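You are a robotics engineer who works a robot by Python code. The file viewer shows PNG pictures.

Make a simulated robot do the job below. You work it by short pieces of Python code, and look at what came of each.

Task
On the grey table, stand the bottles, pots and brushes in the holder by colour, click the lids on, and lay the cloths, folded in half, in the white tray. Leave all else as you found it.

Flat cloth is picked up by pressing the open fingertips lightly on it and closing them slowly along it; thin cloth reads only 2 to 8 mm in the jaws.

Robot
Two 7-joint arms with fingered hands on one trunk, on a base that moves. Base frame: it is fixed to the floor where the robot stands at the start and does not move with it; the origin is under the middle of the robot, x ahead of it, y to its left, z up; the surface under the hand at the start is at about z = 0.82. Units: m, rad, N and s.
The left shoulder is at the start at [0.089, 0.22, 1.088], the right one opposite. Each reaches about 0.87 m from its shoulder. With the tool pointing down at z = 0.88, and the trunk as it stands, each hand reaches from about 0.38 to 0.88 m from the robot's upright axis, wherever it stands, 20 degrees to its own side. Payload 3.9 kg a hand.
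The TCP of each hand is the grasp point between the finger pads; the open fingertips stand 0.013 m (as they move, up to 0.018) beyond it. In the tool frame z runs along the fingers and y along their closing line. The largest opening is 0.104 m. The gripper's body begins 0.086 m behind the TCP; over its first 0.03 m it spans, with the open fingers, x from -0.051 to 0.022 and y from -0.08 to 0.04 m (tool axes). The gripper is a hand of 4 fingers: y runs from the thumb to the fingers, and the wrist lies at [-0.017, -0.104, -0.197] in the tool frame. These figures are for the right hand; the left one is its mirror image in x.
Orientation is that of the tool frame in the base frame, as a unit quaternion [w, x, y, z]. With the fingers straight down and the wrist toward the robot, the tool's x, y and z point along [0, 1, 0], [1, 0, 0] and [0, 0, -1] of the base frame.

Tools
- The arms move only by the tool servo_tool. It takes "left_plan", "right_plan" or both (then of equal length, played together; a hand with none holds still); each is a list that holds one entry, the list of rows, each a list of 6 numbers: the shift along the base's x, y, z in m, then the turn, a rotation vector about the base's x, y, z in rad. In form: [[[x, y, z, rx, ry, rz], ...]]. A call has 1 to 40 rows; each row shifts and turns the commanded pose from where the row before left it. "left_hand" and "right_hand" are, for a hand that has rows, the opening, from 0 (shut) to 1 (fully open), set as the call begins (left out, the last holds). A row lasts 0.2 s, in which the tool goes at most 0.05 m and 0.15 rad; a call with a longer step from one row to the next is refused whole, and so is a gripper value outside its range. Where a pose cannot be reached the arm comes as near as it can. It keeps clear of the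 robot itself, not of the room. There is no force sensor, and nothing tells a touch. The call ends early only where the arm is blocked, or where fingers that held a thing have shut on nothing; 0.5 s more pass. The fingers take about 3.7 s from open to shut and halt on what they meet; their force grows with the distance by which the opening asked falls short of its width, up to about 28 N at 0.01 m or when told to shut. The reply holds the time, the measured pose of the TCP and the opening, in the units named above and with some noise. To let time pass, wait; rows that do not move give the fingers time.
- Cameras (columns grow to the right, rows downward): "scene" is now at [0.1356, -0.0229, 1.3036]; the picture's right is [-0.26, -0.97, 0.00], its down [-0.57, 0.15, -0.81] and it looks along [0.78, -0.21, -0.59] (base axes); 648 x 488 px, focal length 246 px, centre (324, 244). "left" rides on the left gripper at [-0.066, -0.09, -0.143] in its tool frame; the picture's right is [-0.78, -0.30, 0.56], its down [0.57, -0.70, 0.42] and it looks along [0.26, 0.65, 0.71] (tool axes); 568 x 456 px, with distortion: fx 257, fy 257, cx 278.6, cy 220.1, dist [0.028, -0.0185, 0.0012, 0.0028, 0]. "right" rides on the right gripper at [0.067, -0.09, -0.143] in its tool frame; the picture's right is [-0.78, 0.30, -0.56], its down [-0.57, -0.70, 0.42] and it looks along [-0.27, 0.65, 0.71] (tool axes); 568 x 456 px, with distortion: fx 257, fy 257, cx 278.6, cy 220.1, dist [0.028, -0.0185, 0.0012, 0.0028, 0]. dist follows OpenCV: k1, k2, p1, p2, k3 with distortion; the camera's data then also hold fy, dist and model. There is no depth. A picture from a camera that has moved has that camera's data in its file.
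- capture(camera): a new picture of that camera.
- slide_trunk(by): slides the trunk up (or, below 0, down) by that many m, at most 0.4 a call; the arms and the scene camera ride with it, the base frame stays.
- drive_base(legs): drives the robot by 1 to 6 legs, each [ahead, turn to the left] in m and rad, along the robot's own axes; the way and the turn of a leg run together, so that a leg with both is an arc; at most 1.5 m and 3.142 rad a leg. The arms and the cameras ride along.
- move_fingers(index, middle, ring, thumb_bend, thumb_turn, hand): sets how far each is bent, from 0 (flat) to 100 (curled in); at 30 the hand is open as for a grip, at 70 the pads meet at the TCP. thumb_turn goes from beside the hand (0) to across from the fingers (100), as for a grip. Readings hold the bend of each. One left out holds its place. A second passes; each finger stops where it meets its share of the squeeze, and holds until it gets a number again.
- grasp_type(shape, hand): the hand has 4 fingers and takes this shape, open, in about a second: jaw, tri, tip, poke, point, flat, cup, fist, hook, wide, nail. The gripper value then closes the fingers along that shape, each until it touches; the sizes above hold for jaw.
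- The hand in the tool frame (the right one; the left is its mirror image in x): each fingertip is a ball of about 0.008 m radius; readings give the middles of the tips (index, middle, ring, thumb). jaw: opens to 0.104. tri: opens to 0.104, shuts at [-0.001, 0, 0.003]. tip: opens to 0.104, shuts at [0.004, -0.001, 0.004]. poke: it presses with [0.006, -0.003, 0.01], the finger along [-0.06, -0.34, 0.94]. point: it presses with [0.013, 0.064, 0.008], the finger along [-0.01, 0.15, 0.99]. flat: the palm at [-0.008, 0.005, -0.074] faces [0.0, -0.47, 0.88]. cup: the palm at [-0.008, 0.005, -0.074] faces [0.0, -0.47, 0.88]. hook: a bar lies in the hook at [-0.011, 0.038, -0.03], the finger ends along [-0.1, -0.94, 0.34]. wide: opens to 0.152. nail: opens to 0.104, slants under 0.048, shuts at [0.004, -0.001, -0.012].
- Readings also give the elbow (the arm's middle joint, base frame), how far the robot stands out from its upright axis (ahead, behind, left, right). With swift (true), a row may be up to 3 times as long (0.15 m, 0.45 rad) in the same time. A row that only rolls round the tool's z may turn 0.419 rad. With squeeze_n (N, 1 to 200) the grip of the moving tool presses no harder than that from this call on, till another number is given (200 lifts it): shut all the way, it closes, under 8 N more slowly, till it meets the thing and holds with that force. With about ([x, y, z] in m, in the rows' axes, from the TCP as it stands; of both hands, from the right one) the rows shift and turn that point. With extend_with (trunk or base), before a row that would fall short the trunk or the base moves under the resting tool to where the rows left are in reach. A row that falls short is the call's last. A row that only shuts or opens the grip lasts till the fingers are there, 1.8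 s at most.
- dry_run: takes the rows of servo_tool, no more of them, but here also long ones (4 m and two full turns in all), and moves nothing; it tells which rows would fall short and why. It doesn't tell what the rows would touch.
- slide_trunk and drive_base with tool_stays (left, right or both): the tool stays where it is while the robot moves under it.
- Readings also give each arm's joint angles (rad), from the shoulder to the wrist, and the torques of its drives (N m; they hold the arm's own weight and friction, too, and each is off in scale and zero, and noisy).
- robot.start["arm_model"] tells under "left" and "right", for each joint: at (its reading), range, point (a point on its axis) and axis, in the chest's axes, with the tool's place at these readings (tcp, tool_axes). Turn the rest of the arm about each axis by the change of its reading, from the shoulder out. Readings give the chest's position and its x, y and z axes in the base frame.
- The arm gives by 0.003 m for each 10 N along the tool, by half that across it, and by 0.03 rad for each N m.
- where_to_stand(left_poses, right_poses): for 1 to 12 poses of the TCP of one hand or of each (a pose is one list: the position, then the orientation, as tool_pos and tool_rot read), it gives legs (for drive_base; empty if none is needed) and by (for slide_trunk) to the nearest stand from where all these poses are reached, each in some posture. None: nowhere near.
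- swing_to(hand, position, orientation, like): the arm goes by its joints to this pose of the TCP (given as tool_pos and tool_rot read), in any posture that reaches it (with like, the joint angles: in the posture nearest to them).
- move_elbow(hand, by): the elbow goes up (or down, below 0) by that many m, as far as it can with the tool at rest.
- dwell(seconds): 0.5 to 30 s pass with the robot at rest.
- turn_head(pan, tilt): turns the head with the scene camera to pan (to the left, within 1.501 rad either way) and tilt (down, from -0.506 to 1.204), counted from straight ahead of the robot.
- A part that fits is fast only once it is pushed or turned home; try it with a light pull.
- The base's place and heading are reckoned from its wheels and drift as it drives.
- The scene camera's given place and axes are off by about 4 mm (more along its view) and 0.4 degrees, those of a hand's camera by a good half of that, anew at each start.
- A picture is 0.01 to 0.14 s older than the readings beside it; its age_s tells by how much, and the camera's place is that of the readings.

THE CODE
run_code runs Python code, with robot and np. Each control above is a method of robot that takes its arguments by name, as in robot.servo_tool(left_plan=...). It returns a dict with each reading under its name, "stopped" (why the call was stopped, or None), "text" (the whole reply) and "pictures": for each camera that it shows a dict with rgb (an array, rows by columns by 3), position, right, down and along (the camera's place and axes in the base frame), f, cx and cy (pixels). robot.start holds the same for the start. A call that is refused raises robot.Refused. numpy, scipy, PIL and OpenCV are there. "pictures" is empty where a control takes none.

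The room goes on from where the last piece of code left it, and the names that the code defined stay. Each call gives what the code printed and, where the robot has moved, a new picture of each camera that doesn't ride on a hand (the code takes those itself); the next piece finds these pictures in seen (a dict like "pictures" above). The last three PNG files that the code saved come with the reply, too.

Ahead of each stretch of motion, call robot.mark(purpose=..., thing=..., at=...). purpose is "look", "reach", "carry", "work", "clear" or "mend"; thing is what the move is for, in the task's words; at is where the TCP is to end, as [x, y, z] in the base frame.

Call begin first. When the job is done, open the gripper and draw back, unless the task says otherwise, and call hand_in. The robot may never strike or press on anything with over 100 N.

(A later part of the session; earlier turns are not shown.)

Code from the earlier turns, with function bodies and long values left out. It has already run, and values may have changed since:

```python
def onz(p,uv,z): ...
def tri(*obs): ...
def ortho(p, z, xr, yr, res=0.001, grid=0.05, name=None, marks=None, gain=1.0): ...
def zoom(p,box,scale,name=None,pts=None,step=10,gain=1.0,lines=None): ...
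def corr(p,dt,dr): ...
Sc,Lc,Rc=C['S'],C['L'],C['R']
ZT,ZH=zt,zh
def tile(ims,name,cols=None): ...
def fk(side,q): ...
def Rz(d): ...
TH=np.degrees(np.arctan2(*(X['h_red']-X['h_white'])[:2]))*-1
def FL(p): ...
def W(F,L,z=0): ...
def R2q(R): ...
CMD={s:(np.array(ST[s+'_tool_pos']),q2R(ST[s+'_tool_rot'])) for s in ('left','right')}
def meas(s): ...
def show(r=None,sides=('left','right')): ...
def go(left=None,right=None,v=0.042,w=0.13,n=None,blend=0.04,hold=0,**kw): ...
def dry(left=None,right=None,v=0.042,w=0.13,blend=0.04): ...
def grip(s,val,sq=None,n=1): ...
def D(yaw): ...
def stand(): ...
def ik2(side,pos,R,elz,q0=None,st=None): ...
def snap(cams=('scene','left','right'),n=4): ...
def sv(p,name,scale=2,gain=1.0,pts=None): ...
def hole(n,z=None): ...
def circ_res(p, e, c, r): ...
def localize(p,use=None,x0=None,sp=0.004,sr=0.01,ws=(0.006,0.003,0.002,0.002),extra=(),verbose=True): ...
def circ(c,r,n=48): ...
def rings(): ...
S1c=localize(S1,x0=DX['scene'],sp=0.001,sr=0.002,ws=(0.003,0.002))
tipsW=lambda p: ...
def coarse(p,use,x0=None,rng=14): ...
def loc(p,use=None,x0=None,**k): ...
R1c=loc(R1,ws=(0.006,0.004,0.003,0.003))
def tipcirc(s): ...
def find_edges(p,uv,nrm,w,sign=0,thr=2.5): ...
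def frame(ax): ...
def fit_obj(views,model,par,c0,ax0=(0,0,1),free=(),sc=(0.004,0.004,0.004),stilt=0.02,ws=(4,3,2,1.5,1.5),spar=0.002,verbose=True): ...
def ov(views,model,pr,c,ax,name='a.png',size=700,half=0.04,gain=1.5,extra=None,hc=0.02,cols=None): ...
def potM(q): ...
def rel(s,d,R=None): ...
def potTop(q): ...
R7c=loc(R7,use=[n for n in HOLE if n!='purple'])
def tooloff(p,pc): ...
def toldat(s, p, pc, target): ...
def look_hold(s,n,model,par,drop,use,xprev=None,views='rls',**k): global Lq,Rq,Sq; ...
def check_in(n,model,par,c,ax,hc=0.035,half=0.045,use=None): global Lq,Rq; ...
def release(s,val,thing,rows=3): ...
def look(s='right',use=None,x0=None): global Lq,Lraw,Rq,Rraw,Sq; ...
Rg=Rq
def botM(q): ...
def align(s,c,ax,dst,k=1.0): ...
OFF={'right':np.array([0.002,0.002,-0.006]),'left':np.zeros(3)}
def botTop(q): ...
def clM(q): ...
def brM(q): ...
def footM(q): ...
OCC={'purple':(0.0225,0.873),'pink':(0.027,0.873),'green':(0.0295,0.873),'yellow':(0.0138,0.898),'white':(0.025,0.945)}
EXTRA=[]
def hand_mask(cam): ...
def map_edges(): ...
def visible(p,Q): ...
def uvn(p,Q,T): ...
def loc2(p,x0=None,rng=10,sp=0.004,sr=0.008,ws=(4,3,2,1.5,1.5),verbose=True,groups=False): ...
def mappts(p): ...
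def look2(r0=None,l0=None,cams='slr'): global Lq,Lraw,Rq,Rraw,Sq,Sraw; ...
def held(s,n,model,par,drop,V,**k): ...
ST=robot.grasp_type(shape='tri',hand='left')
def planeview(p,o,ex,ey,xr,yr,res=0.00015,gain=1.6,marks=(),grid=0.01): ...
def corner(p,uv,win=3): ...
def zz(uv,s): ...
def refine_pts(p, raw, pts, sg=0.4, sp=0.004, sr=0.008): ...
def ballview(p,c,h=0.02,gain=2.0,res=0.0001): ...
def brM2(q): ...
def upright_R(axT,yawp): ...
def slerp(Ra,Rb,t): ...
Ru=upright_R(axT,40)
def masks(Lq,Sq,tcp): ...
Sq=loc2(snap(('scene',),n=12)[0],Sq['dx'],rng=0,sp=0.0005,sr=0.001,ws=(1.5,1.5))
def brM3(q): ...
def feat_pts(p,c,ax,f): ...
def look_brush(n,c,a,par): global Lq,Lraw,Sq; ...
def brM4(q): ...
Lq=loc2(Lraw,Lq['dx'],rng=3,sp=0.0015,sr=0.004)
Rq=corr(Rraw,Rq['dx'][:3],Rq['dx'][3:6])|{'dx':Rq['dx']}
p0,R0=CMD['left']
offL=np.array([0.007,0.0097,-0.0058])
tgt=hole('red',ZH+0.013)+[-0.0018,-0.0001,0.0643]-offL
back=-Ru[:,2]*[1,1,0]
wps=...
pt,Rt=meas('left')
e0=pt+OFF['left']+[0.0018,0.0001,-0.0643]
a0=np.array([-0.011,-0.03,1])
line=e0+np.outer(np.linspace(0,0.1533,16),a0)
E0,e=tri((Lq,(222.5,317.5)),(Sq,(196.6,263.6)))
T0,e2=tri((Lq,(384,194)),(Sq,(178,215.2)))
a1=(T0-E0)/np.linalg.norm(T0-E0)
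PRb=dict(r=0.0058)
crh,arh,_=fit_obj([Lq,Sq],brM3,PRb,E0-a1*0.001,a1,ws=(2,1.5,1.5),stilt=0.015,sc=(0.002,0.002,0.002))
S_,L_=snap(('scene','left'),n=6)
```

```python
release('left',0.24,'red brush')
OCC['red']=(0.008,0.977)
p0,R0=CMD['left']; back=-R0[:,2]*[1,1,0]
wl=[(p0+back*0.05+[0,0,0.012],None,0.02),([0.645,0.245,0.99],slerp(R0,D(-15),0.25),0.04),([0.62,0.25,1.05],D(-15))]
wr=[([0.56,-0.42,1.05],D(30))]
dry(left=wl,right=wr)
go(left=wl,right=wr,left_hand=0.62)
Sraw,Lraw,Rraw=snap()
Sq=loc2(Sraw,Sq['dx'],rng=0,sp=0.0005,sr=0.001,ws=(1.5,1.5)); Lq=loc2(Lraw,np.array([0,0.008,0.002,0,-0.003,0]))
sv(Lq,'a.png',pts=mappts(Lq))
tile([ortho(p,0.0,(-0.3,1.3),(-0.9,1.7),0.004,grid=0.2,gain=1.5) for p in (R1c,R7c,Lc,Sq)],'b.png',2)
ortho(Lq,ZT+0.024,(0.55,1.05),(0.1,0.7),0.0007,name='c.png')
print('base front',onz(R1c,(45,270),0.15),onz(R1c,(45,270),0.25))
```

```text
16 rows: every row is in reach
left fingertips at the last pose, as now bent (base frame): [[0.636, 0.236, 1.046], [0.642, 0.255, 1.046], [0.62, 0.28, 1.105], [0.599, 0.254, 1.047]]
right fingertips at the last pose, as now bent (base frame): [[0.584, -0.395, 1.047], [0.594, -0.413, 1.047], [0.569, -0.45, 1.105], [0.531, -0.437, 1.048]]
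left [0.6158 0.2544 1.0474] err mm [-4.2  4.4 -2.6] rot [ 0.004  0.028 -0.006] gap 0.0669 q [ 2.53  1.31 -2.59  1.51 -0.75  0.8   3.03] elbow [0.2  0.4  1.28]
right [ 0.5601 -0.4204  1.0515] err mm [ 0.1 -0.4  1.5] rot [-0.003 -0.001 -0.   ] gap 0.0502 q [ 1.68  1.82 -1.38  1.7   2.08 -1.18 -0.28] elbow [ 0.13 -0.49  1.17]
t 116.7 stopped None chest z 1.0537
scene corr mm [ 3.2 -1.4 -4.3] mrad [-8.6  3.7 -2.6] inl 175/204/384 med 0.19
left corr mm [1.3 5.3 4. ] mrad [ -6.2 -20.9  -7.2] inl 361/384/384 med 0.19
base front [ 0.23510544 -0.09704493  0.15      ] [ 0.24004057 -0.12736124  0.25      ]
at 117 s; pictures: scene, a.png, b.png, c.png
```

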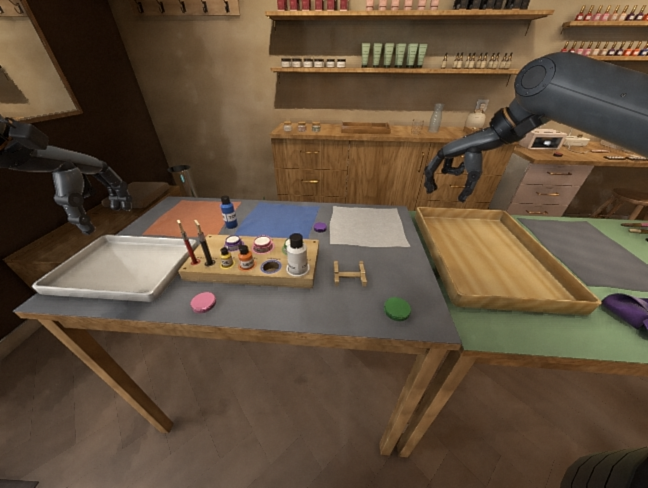

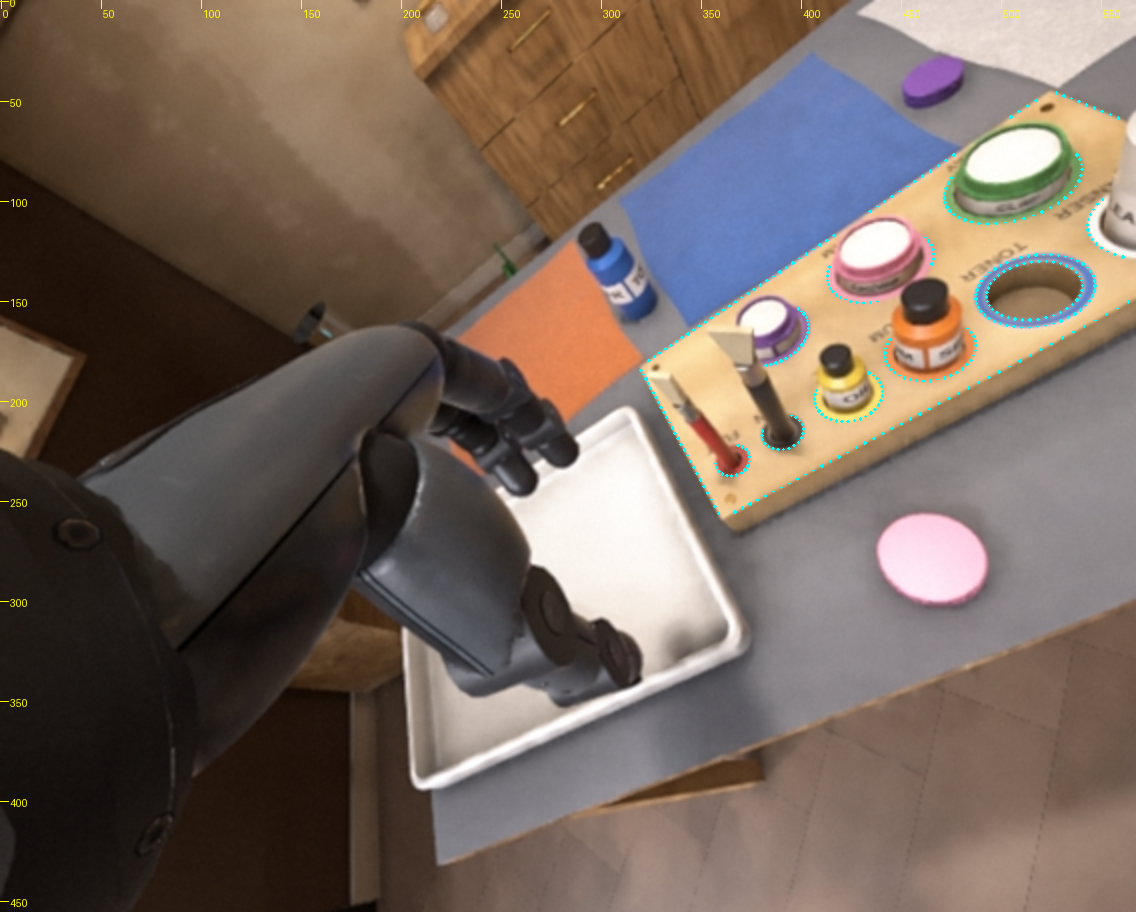

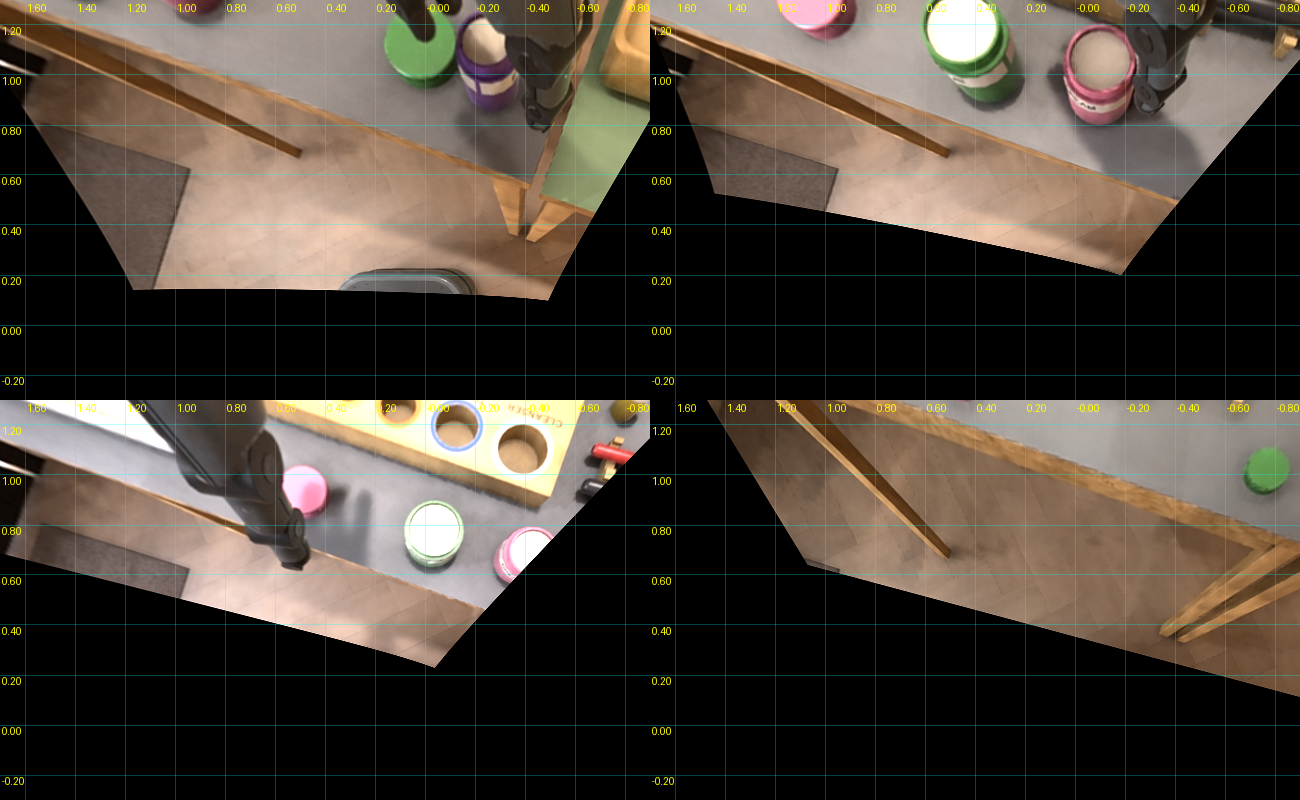

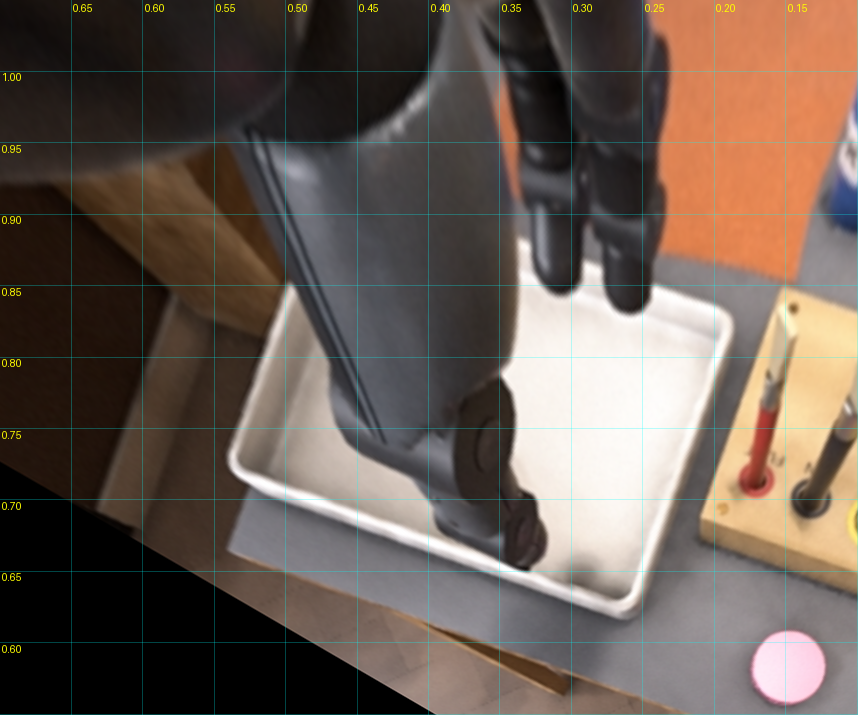

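```python
NS=W(0.17,0.25); st2=(NS[0],NS[1],TH,1.076); print(st2)
QN=[1.1,0.9,-1.0,1.6,1.0,-1.15,0.8]
def DT(phi): return D(TH+phi)
tests=[('left','toner',[0.94,0.095,0.89],DT(-10)),('left','bhole',hole('blue',0.895),DT(-20)),('right','glid',[0.453,-0.287,0.83],DT(55)),('right','glidup',[0.453,-0.287,0.98],DT(55)),
('right','ghole',hole('green',0.875),DT(70)),('right','vhole',hole('purple',0.875),DT(70)),('right','klid',[0.585,0.15,0.83],DT(80)),('right','klid',[0.585,0.15,0.83],DT(100)),('left','klid',[0.585,0.15,0.83],DT(-70)),('right','plid',[0.833,-0.2,0.83],DT(40)),
('left','blue',W(0.9,0.33,0.83),DT(0)),('right','blue',W(0.9,0.13,0.83),DT(0)),('left','tray',W(0.62,0.70,0.84),DT(0)),('right','tray',W(0.62,0.5,0.84),DT(0)),('right','orange',W(0.9,0.46,0.83),DT(0)),('left','white',W(0.9,0.03,0.83),DT(0))]
for sd,n,p,R in tests:
    q,e,mg,el=ik2(sd,p,R,1.07,q0=QN,st=st2); print(sd,n,q.round(2),'err %.3f mg %.2f'%(e,mg),FL(el).round(2),el[2].round(2))
qn=np.array(ST['left_joint angles'])
def swingpath(sd,qa,qb,st):
    B=Rz(st[2]); o=np.array([st[0],st[1],st[3]])
    for t in np.linspace(0,1,9):
        p,R,pts,_=fk(sd,qa+(qb-qa)*t); P=B@p+o; print('  ',FL(P).round(2),P[2].round(3),(Rz(-TH)@B@R[:,2]).round(2),'wrist z',(pts[5][2]+o[2]).round(2))
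st2b=(NS[0],NS[1],TH,1.054)
q,e,mg,el=ik2('left',[0.94,0.095,1.03],DT(-10),1.1,q0=QN,st=st2b); print(q.round(2),e); swingpath('left',qn,q,st2b)
tile([ortho(p,ZT+0.024,(0.55,1.0),(0.15,0.62),0.0008) for p in (S1c,Sq)],'a.png')
```

```text
(np.float64(0.2432629594107044), np.float64(0.17950802928767828), np.float64(-19.36002732953292), 1.076)
left toner [ 1.2   1.03 -1.14  1.72  1.03 -1.09  0.87] err 0.000 mg 0.80 [0.48 0.66] 1.07
left bhole [ 1.32  0.81 -1.3   2.35  0.81 -1.47  1.5 ] err 0.000 mg 0.16 [0.52 0.6 ] 1.07
right glid [ 2.13  2.56 -2.36  2.39  1.85 -1.05 -0.83] err 0.000 mg 0.01 [ 0.13 -0.22] 1.07
right glidup [-0.81  1.33  1.18  2.29  2.14 -1.39 -0.56] err 0.000 mg 0.22 [ 0.14 -0.25] 1.07
right ghole [ 1.01  1.26 -0.94  2.11  1.65 -0.97 -0.21] err 0.000 mg 0.40 [ 0.42 -0.21] 1.07
right vhole [ 1.31  0.81 -1.22  1.94  1.37 -0.92  0.2 ] err 0.000 mg 0.57 [ 0.52 -0.1 ] 1.07
right klid [ 1.31  0.9  -1.49  2.46  0.94 -0.84  0.61] err 0.000 mg 0.06 [ 0.51 -0.12] 1.07
right klid [ 1.31  0.87 -1.39  2.37  1.37 -0.81  0.02] err 0.000 mg 0.15 [ 0.51 -0.11] 1.07
left klid [-0.08 -0.05 -0.37  2.5   0.47 -2.   -0.6 ] err 0.036 mg 0.01 [0.24 0.45] 0.79
right plid [ 1.2   1.06 -1.23  1.59  1.46 -0.79  0.1 ] err 0.000 mg 0.93 [ 0.48 -0.16] 1.07
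left blue [ 1.37  0.73 -1.44  1.4   0.95 -1.02  1.18] err 0.000 mg 0.99 [0.53 0.57] 1.07
right blue [ 1.33  0.82 -1.41  1.45  0.95 -0.99  1.13] err 0.000 mg 1.02 [ 0.52 -0.1 ] 1.07
left tray [ 2.22  2.39 -2.56  2.28  1.09 -0.78  0.46] err 0.000 mg 0.01 [0.17 0.74] 1.09
right tray [ 1.58  0.04 -1.48  1.58  0.88 -1.58  1.91] err 0.000 mg 0.43 [0.53 0.13] 1.07
right orange [ 1.7  -0.26 -1.91  0.36  1.56 -0.89  1.16] err 0.029 mg 0.14 [0.49 0.21] 1.06
left white [ 1.7  -0.27 -1.92  0.36  1.56 -0.89  1.18] err 0.034 mg 0.13 [0.49 0.29] 1.06
[ 1.4   1.01 -0.94  1.62  1.23 -1.38  0.72] 1.54379421292917e-11
   [0.79 0.5 ] 1.048 [-0.03  0.   -1.  ] wrist z 1.25
   [0.83 0.41] 1.095 [ 0.22 -0.17 -0.96] wrist z 1.25
   [0.86 0.34] 1.151 [ 0.44 -0.33 -0.84] wrist z 1.26
   [0.89 0.31] 1.201 [ 0.61 -0.4  -0.69] wrist z 1.26
   [0.92 0.31] 1.225 [ 0.72 -0.35 -0.61] wrist z 1.26
   [0.94 0.34] 1.21 [ 0.73 -0.23 -0.65] wrist z 1.26
   [0.94 0.37] 1.16 [ 0.6  -0.12 -0.79] wrist z 1.25
   [0.91 0.39] 1.092 [ 0.34 -0.04 -0.94] wrist z 1.24
   [0.86 0.4 ] 1.03 [ 0. -0. -1.] wrist z 1.23
at 117 s; pictures: a.png
```

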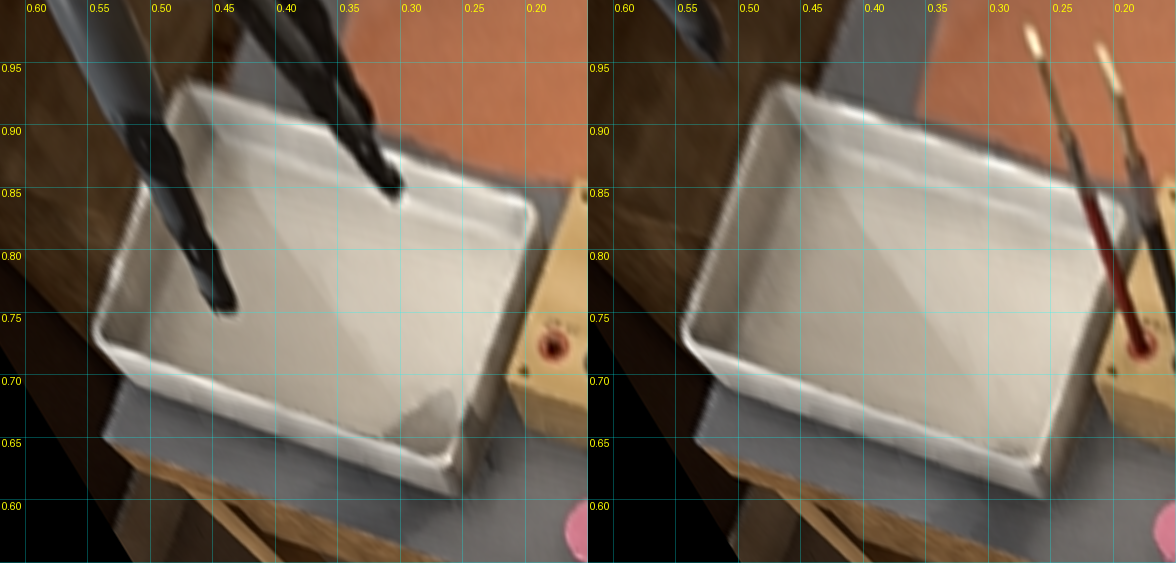

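```python
NS=W(0.11,0.25); x0,y0,h0=ST['robot x, y, heading']
b=np.arctan2(NS[1]-y0,NS[0]-x0); dist=np.hypot(NS[0]-x0,NS[1]-y0)
robot.mark(purpose='reach',thing='toner bottle (blue)',at=[0.94,0.095,0.89])
Sprev=Sq
ST=robot.drive_base(legs=[[0,b-h0],[dist,0],[0,np.radians(TH)-b]])
print(ST['text'])
CMD={s:meas(s) for s in CMD}
Sraw,Lraw,Rraw=snap()
Sg=corr(Sraw,np.array([0.003,-0.002,-0.0043]),Rz(TH)@Sprev['dx'][3:6])
zoom(Sg,(100,150,560,420),3,'a.png',pts=map_edges()[0],step=20)
```

```text
time_s: 124.0
left_tool_pos: [0.8524, 0.2314, 1.0473]
left_tool_rot: [-0.011, 0.887, 0.462, -0.008]
left_finger_gap: 0.0669
left_shape: tri
left_bend: [45.0, 45.0, 95.0, 44.0, 99.0]
left_fingertips: [[-0.0096, 0.0396, 0.0051], [0.0113, 0.0399, 0.0036], [0.0302, -0.0072, -0.0538], [0.0008, -0.0414, 0.003]]
left_joint angles: [2.532, 1.309, -2.588, 1.51, -0.747, 0.796, 3.033]
left_joint torques: [14.46, -2.71, 7.55, -7.37, 0.84, -0.83, 0.01]
left_elbow: [0.5081, 0.5099, 1.277]
right_tool_pos: [0.5749, -0.3857, 1.0514]
right_tool_rot: [0.002, 0.639, 0.769, -0.001]
right_finger_gap: 0.0502
right_shape: tri
right_bend: [51.0, 51.0, 95.0, 52.0, 100.0]
right_fingertips: [[0.0099, 0.0326, 0.0039], [-0.0115, 0.0333, 0.0045], [-0.0306, -0.0077, -0.0542], [0.0007, -0.0333, 0.0035]]
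right_joint angles: [1.679, 1.815, -1.379, 1.693, 2.084, -1.176, -0.276]
right_joint torques: [10.83, 1.78, 8.95, -2.56, -0.65, 0.66, 0.07]
right_elbow: [0.1509, -0.307, 1.17]
trunk travel left (down, up): [-0.507, 0.433]
robot x, y, heading: [0.186, 0.1963, -0.335]
stands out: [0.69, 0.24, 0.48, 0.56]
chest position: [0.1872, 0.1976, 1.0538]
chest axes: [[0.9426, -0.3338, -0.0001], [0.3338, 0.9426, -0.0003], [0.0002, 0.0002, 1.0]]
head pan, tilt: [-0.262, 0.632]
at 124 s; pictures: scene, a.png
```

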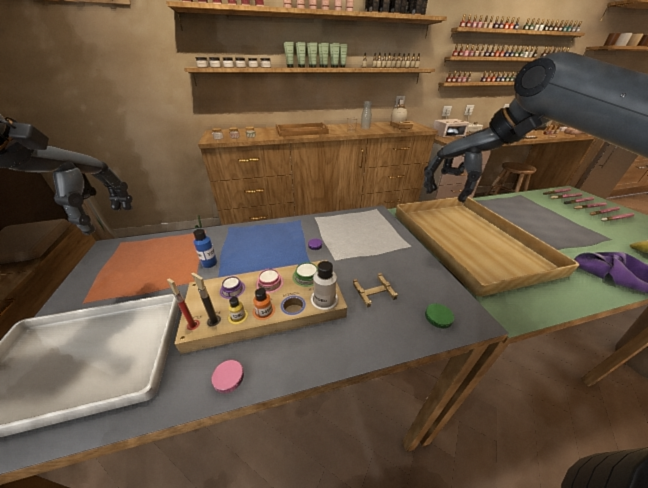

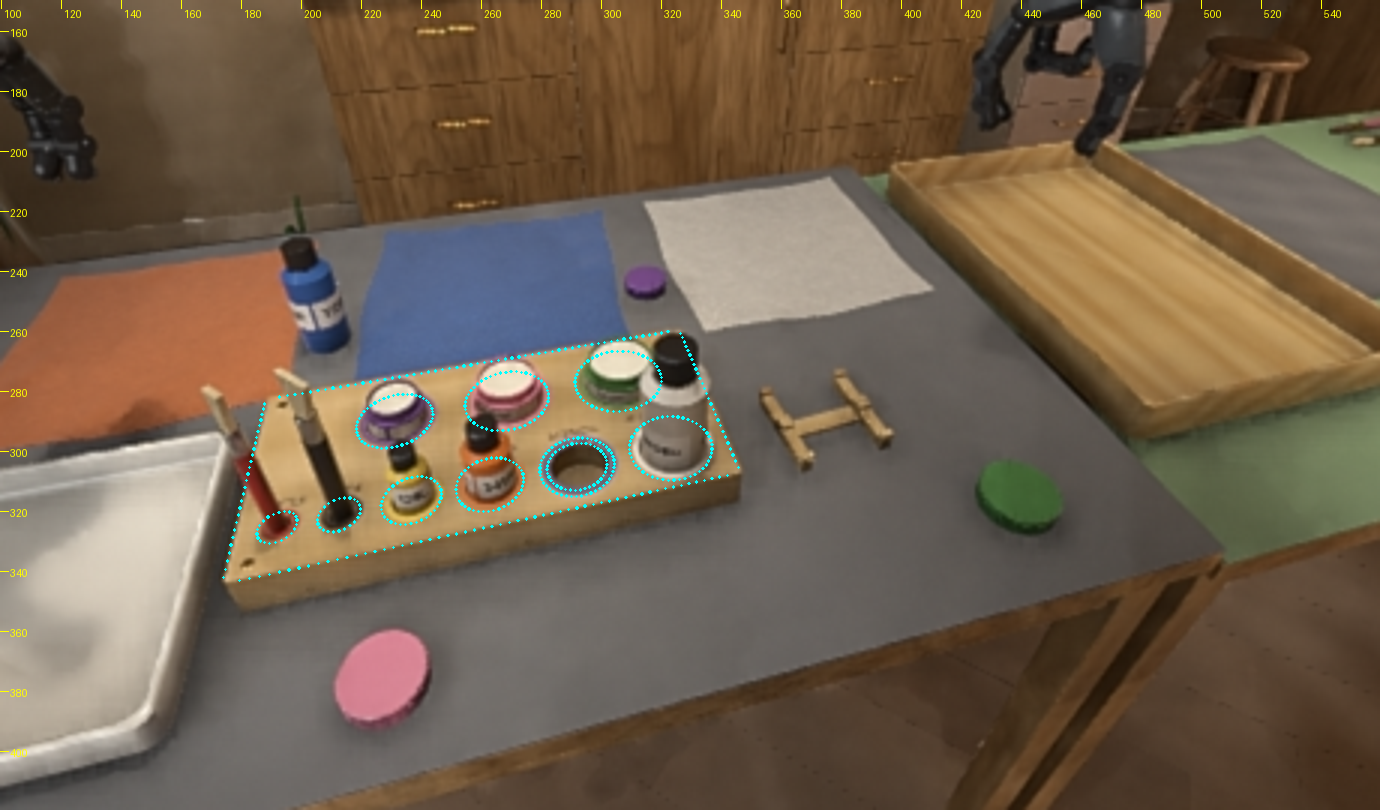

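```python
Sq=loc2(Sraw,np.r_[0.003,-0.002,-0.0043,Rz(TH)@Sprev['dx'][3:6]],rng=4,sp=0.004,sr=0.004)
BT=dict(r=0.0203,rb=0.0198,hs=0.074,h1=0.03,h2=0.058,rc=0.0135,H=0.105,hc=0.087)
ct,_,BT=fit_obj([Sq,Rg,Lc],botM,BT,[0.939,0.0955,ZT],free=[k for k in BT if k!='hs'],sc=(0.003,0.003,0.0005),stilt=0.003,ws=(3,2,1.5,1.5))
ov([Sq,Rg,Lc],botM,BT,ct,np.array([0,0,1.]),'b.png',size=500,half=0.06,hc=0.05,gain=1.2)
offL=np.array([0.004,0.004,-0.003]); tgt=np.r_[ct[:2],0.975]-offL
q,e,mg,el=ik2('left',tgt,DT(-10),1.09,q0=QN); print(q.round(2),e); swingpath('left',np.array(ST['left_joint angles']),q,stand())
```

```text
scene corr mm [ 4.3 -1.  -4.1] mrad [-7.9  9.1  0.6] inl 306/339/390 med 0.21
c [0.9301 0.0941 0.8146] ax [-0.001  0.     1.   ] sd mm [0.48 0.22 0.38] {'r': np.float64(19.98), 'rb': np.float64(18.29), 'h1': np.float64(31.37), 'h2': np.float64(58.75), 'rc': np.float64(12.74), 'H': np.float64(109.82), 'hc': np.float64(88.47)} inl [('s', 161), ('r', 148), ('l', 172)]
[ 1.42  0.9  -1.07  1.43  1.2  -1.23  0.68] 4.399457427052215e-11
   [0.73 0.5 ] 1.048 [-0.03  0.   -1.  ] wrist z 1.25
   [0.77 0.41] 1.091 [ 0.21 -0.14 -0.97] wrist z 1.25
   [0.81 0.35] 1.141 [ 0.43 -0.29 -0.86] wrist z 1.26
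   [0.85 0.31] 1.185 [ 0.6  -0.35 -0.72] wrist z 1.26
   [0.88 0.32] 1.205 [ 0.71 -0.31 -0.64] wrist z 1.25
   [0.91 0.34] 1.187 [ 0.72 -0.19 -0.67] wrist z 1.24
   [0.92 0.37] 1.132 [ 0.6  -0.08 -0.79] wrist z 1.22
   [0.9  0.39] 1.054 [ 0.34 -0.02 -0.94] wrist z 1.2
   [0.84 0.39] 0.978 [ 0. -0. -1.] wrist z 1.17
at 124 s; pictures: b.png
```

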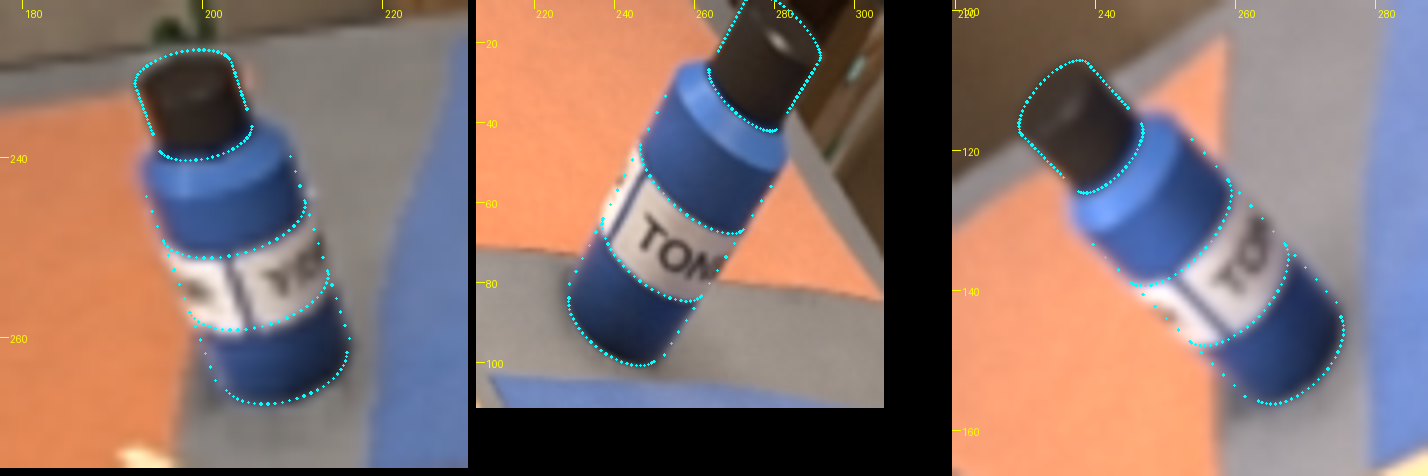

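```python
tgt=np.r_[ct[:2]+[0.002,0],0.98]-offL
ST=robot.swing_to(hand='left',position=tgt.tolist(),orientation=R2q(DT(-10)),like=q.tolist())
CMD['left']=(tgt,DT(-10)); show()
Sraw,Lraw,Rraw=snap()
Sq=loc2(Sraw,Sq['dx'],rng=0,sp=0.001,sr=0.002,ws=(2,1.5,1.5))
Lq=loc2(Lraw,np.array([0.002,0.004,0.002,0,0,0.005]),rng=12); OFF['left']=tooloff(Lraw,Lq); print(OFF['left'])
sv(Lq,'a.png',pts=np.r_[mappts(Lq),np.concatenate([feat_pts(Lq,ct,np.array([0,0,1.]),f)[2] for f in botM(BT)])])
```

```text
left [0.9283 0.0904 0.9824] err mm [ 0.2  0.3 -0.6] rot [ 0.001 -0.002 -0.002] gap 0.0672 q [ 1.4   0.88 -1.02  1.41  1.18 -1.26  0.65] elbow [0.63 0.42 1.09]
right [ 0.5751 -0.386   1.0513] err mm [ 0.2 -0.3 -0.1] rot [0. 0. 0.] gap 0.0502 q [ 1.68  1.82 -1.38  1.69  2.08 -1.18 -0.28] elbow [ 0.15 -0.31  1.17]
t 127.2 stopped None chest z 1.054
scene corr mm [ 4.2 -1.  -3.9] mrad [-8.   9.1  0.6] inl 315/344/391 med 0.22
left corr mm [2.2 7.3 4.6] mrad [2.8 0.5 8.7] inl 36/38/38 med 0.08
[0.0049595  0.00769902 0.00037154]
at 127 s; pictures: scene, a.png
```

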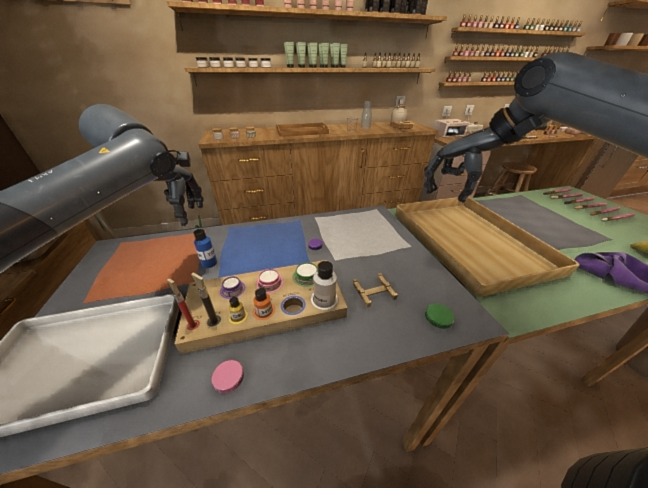

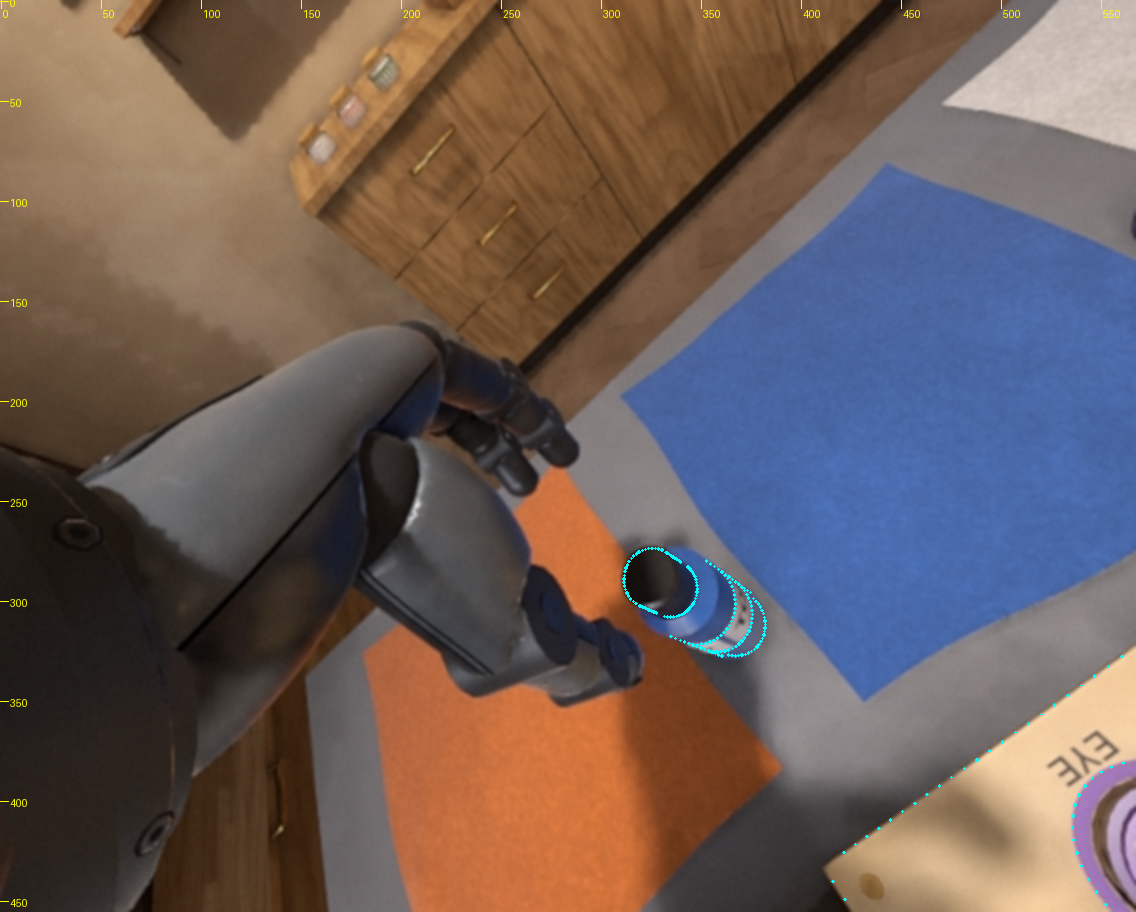

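```python
ct2,_,_=fit_obj([Lq,Sq],botM,BT,ct,sc=(0.003,0.003,0.0005),stilt=0.003,ws=(3,2,1.5,1.5))
Lcl=Lq; Scl=Sq
tgt=np.array([ct2[0],ct2[1],0.8866])-OFF['left']
robot.mark(purpose='reach',thing='toner bottle (blue)',at=tgt.tolist())
go(left=[([tgt[0],tgt[1],0.95],None,0.012),(tgt,None)],v=0.022)
grip('left',0.0,sq=12)
tc=tipcirc('left'); print(tc,ST['left_fingertips'])
assert 0.028<ST['left_finger_gap']<0.044
Rn=DT(-18); offL=np.array([0.005,0.004,-0.002])
tg2=np.r_[(hole('blue')-Rn@np.array([tc[0]*0.3,tc[1],0])-offL)[:2],ZH+0.073+0.011-offL[2]]
p0=CMD['left'][0]
wl=[([p0[0],p0[1],0.975],None,0.04),(W(0.78,0.21,0.985)-offL,DT(-14),0.06),([tg2[0],tg2[1],0.985],Rn,0.035),(tg2,None)]
wr=[([0.455,-0.287,0.975],DT(50))]
dry(left=wl,right=wr,v=0.036)
robot.mark(purpose='carry',thing='toner bottle (blue)',at=[tg2[0],tg2[1],0.898])
go(left=wl,right=wr,v=0.036,right_hand=0.76)
look2(l0=np.array([0.003,0.004,0.003,0,0,0.005]),r0=np.array([0.001,-0.002,-0.002,-0.003,0.012,0.003]))
cc,axc=held('left','blue',botM,BT,0.073,[Lq,Rq,Sq],stilt=0.04)
sv(Rq,'b.png',pts=mappts(Rq),gain=1.2); sv(Lq,'c.png',pts=mappts(Lq),gain=1.2)
```

```text
c [0.9301 0.094  0.814 ] ax [ 0.004 -0.002  1.   ] sd mm [0.23 0.19 0.31] {} inl [('l', 93), ('s', 173)]
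left [0.9254 0.0865 0.886 ] err mm [ 0.3  0.2 -0.2] rot [ 0.     0.    -0.002] gap 0.0672 q [ 1.23  0.86 -1.07  1.46  1.03 -1.11  0.73] elbow [0.63 0.43 1.04]
t 129.0 stopped None chest z 1.0623
left [0.9252 0.0865 0.8858] err mm [ 0.1  0.2 -0.4] rot [ 0.     0.    -0.002] gap 0.031 q [ 1.23  0.86 -1.07  1.46  1.03 -1.11  0.73] elbow [0.63 0.43 1.04]
t 131.3 stopped None chest z 1.0623
[-0.00046414 -0.0023678   0.02594346] [[-0.0088, 0.0222, 0.0035], [0.0116, 0.0206, 0.0042], [0.0292, -0.0064, -0.0598], [0.0003, -0.0283, 0.003]]
15 rows: every row is in reach
left fingertips at the last pose, as now bent (base frame): [[0.65, -0.045, 0.93], [0.662, -0.029, 0.93], [0.652, 0.003, 0.994], [0.616, -0.008, 0.931]]
right fingertips at the last pose, as now bent (base frame): [[0.478, -0.262, 0.971], [0.488, -0.28, 0.971], [0.464, -0.317, 1.029], [0.425, -0.304, 0.972]]
left [ 0.6381 -0.0244  0.9334] err mm [-0.2  0.2 -0.7] rot [ 0.001 -0.002 -0.003] gap 0.0307 q [ 1.31  0.74 -1.12  2.17  0.9  -1.53  1.33] elbow [0.63 0.39 1.06]
right [ 0.4539 -0.2873  0.9751] err mm [-1.1 -0.3  0.1] rot [ 0.002 -0.001  0.   ] gap 0.0784 q [ 1.6   2.26 -1.45  2.25  2.32 -1.06 -0.66] elbow [ 0.03 -0.26  1.18]
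t 134.8 stopped None chest z 1.0712
scene corr mm [ 4.1 -0.9 -3.8] mrad [-7.8  8.9  0.4] inl 230/331/396 med 0.28
left corr mm [1.2 3.7 3.4] mrad [ 2.5 -5.  10.7] inl 211/250/258 med 0.24
right corr mm [-1.4 -2.  -0.8] mrad [-2.9 11.2  4.2] inl 202/245/305 med 0.19
OFF {'right': array([-0.0008, -0.0007, -0.0042]), 'left': array([ 0.0047,  0.0039, -0.0003])}
guess [ 0.6417 -0.0197  0.8601]
c [ 0.6404 -0.0191  0.862 ] ax [ 0.021 -0.009  1.   ] sd mm [0.21 0.22 0.17] {} inl [('l', 77), ('r', 123), ('s', 87)]
to hole mm [  0.97  -0.22 -13.93]
at 135 s; pictures: scene, a.png, b.png, c.png
```

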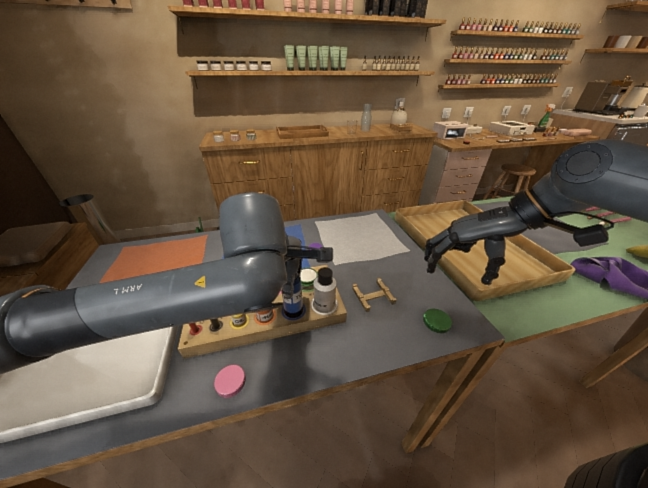

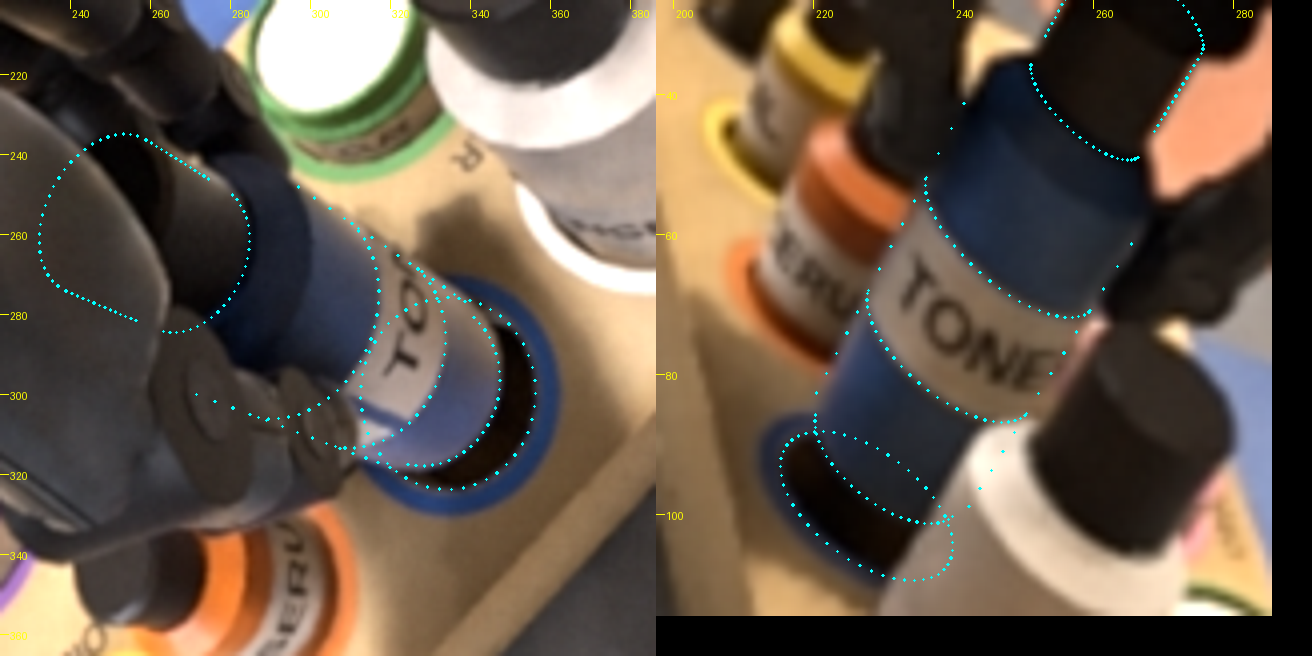

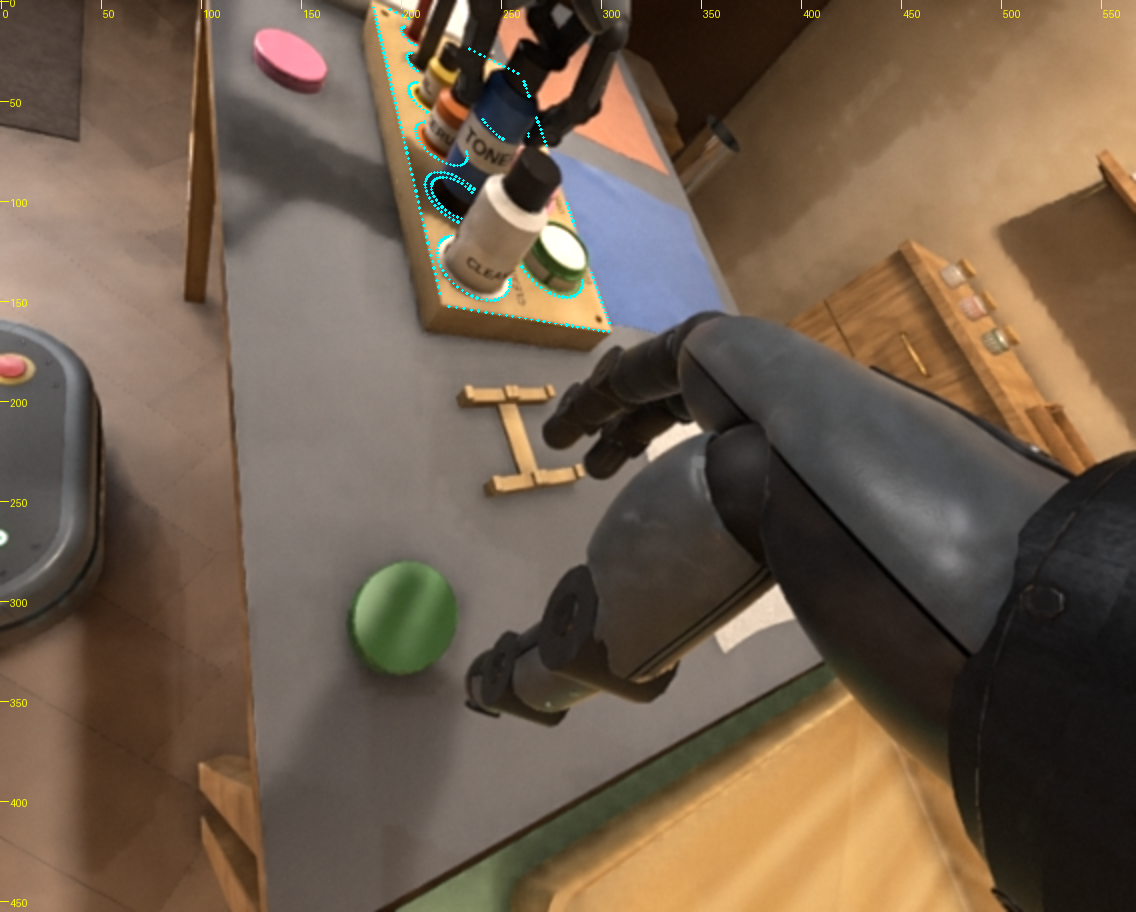

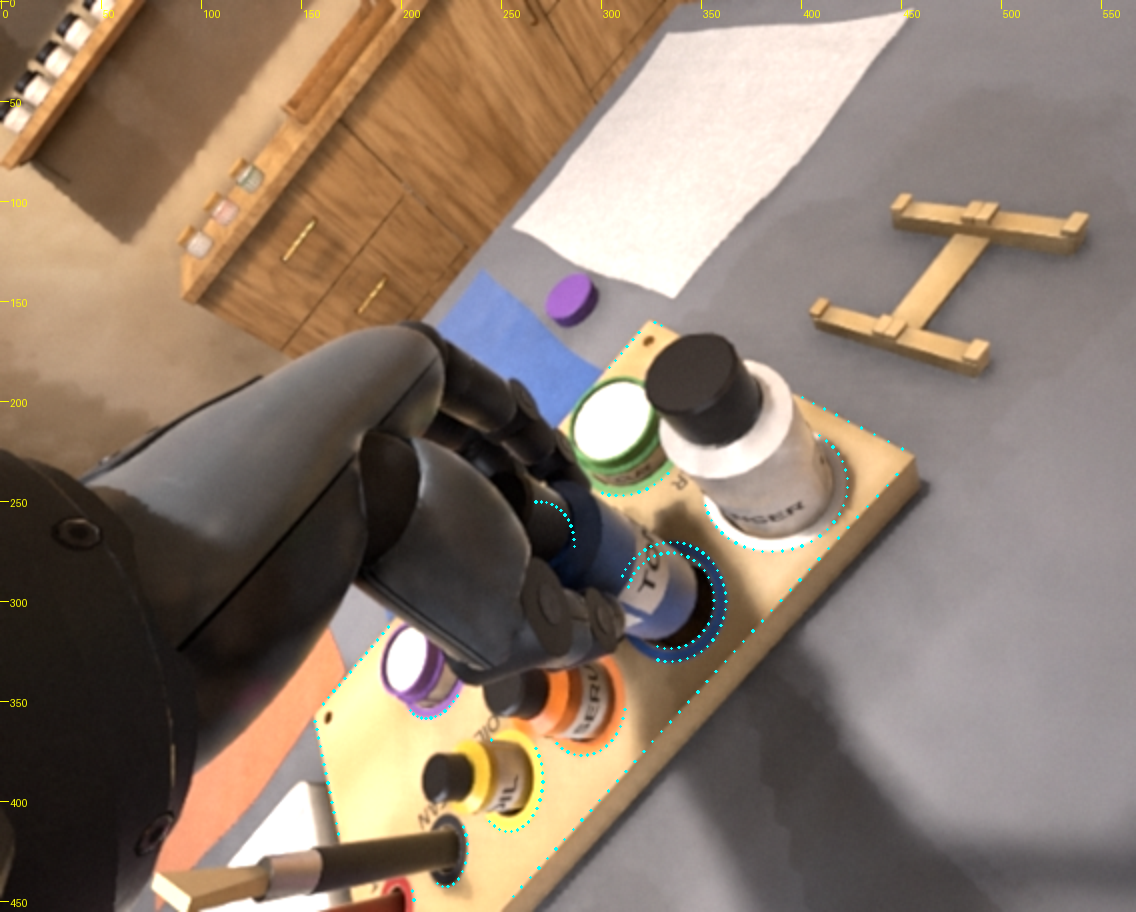

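```python
a=align('left',cc,axc,hole('blue',ZH+0.006),k=0.9); b=(a[0]+[0,0,-0.0305],None)
go(left=[a+(0.001,),b],v=0.007,w=0.03)
look2()
c3,ax3,_=fit_obj([Lq,Rq],botTop,BT,hole('blue',0.824),ws=(3,2,1.5),stilt=0.01)
print('to hole mm',((hole('blue')-c3)*1000).round(2)); ov([Lq,Rq],botTop,BT,c3,ax3,hc=0.06,half=0.06,gain=1.3)
```

```text
left [ 0.638  -0.0243  0.8957] err mm [ 0.1 -0.1  0. ] rot [-0.001  0.006 -0.003] gap 0.0307 q [ 1.25  0.74 -1.2   2.18  0.78 -1.47  1.36] elbow [0.63 0.4  1.04]
t 136.9 stopped None chest z 1.0708
scene corr mm [ 4.1 -0.9 -3.9] mrad [-8.   8.7  0.2] inl 156/285/396 med 0.44
left corr mm [1.3 3.3 2.5] mrad [ 3.4 -6.8 12.4] inl 150/186/202 med 0.21
right corr mm [-1.7 -2.2 -1.3] mrad [-2.5  9.6  4.1] inl 203/246/307 med 0.18
OFF {'right': array([-0.0008, -0.0009, -0.0045]), 'left': array([ 0.0051,  0.0038, -0.0009])}
c [ 0.6418 -0.0191  0.8237] ax [-0.004 -0.002  1.   ] sd mm [0.58 0.6  0.22] {} inl [('l', 35), ('r', 84)]
to hole mm [-0.42 -0.22 24.33]
at 137 s; pictures: scene, a.png
```

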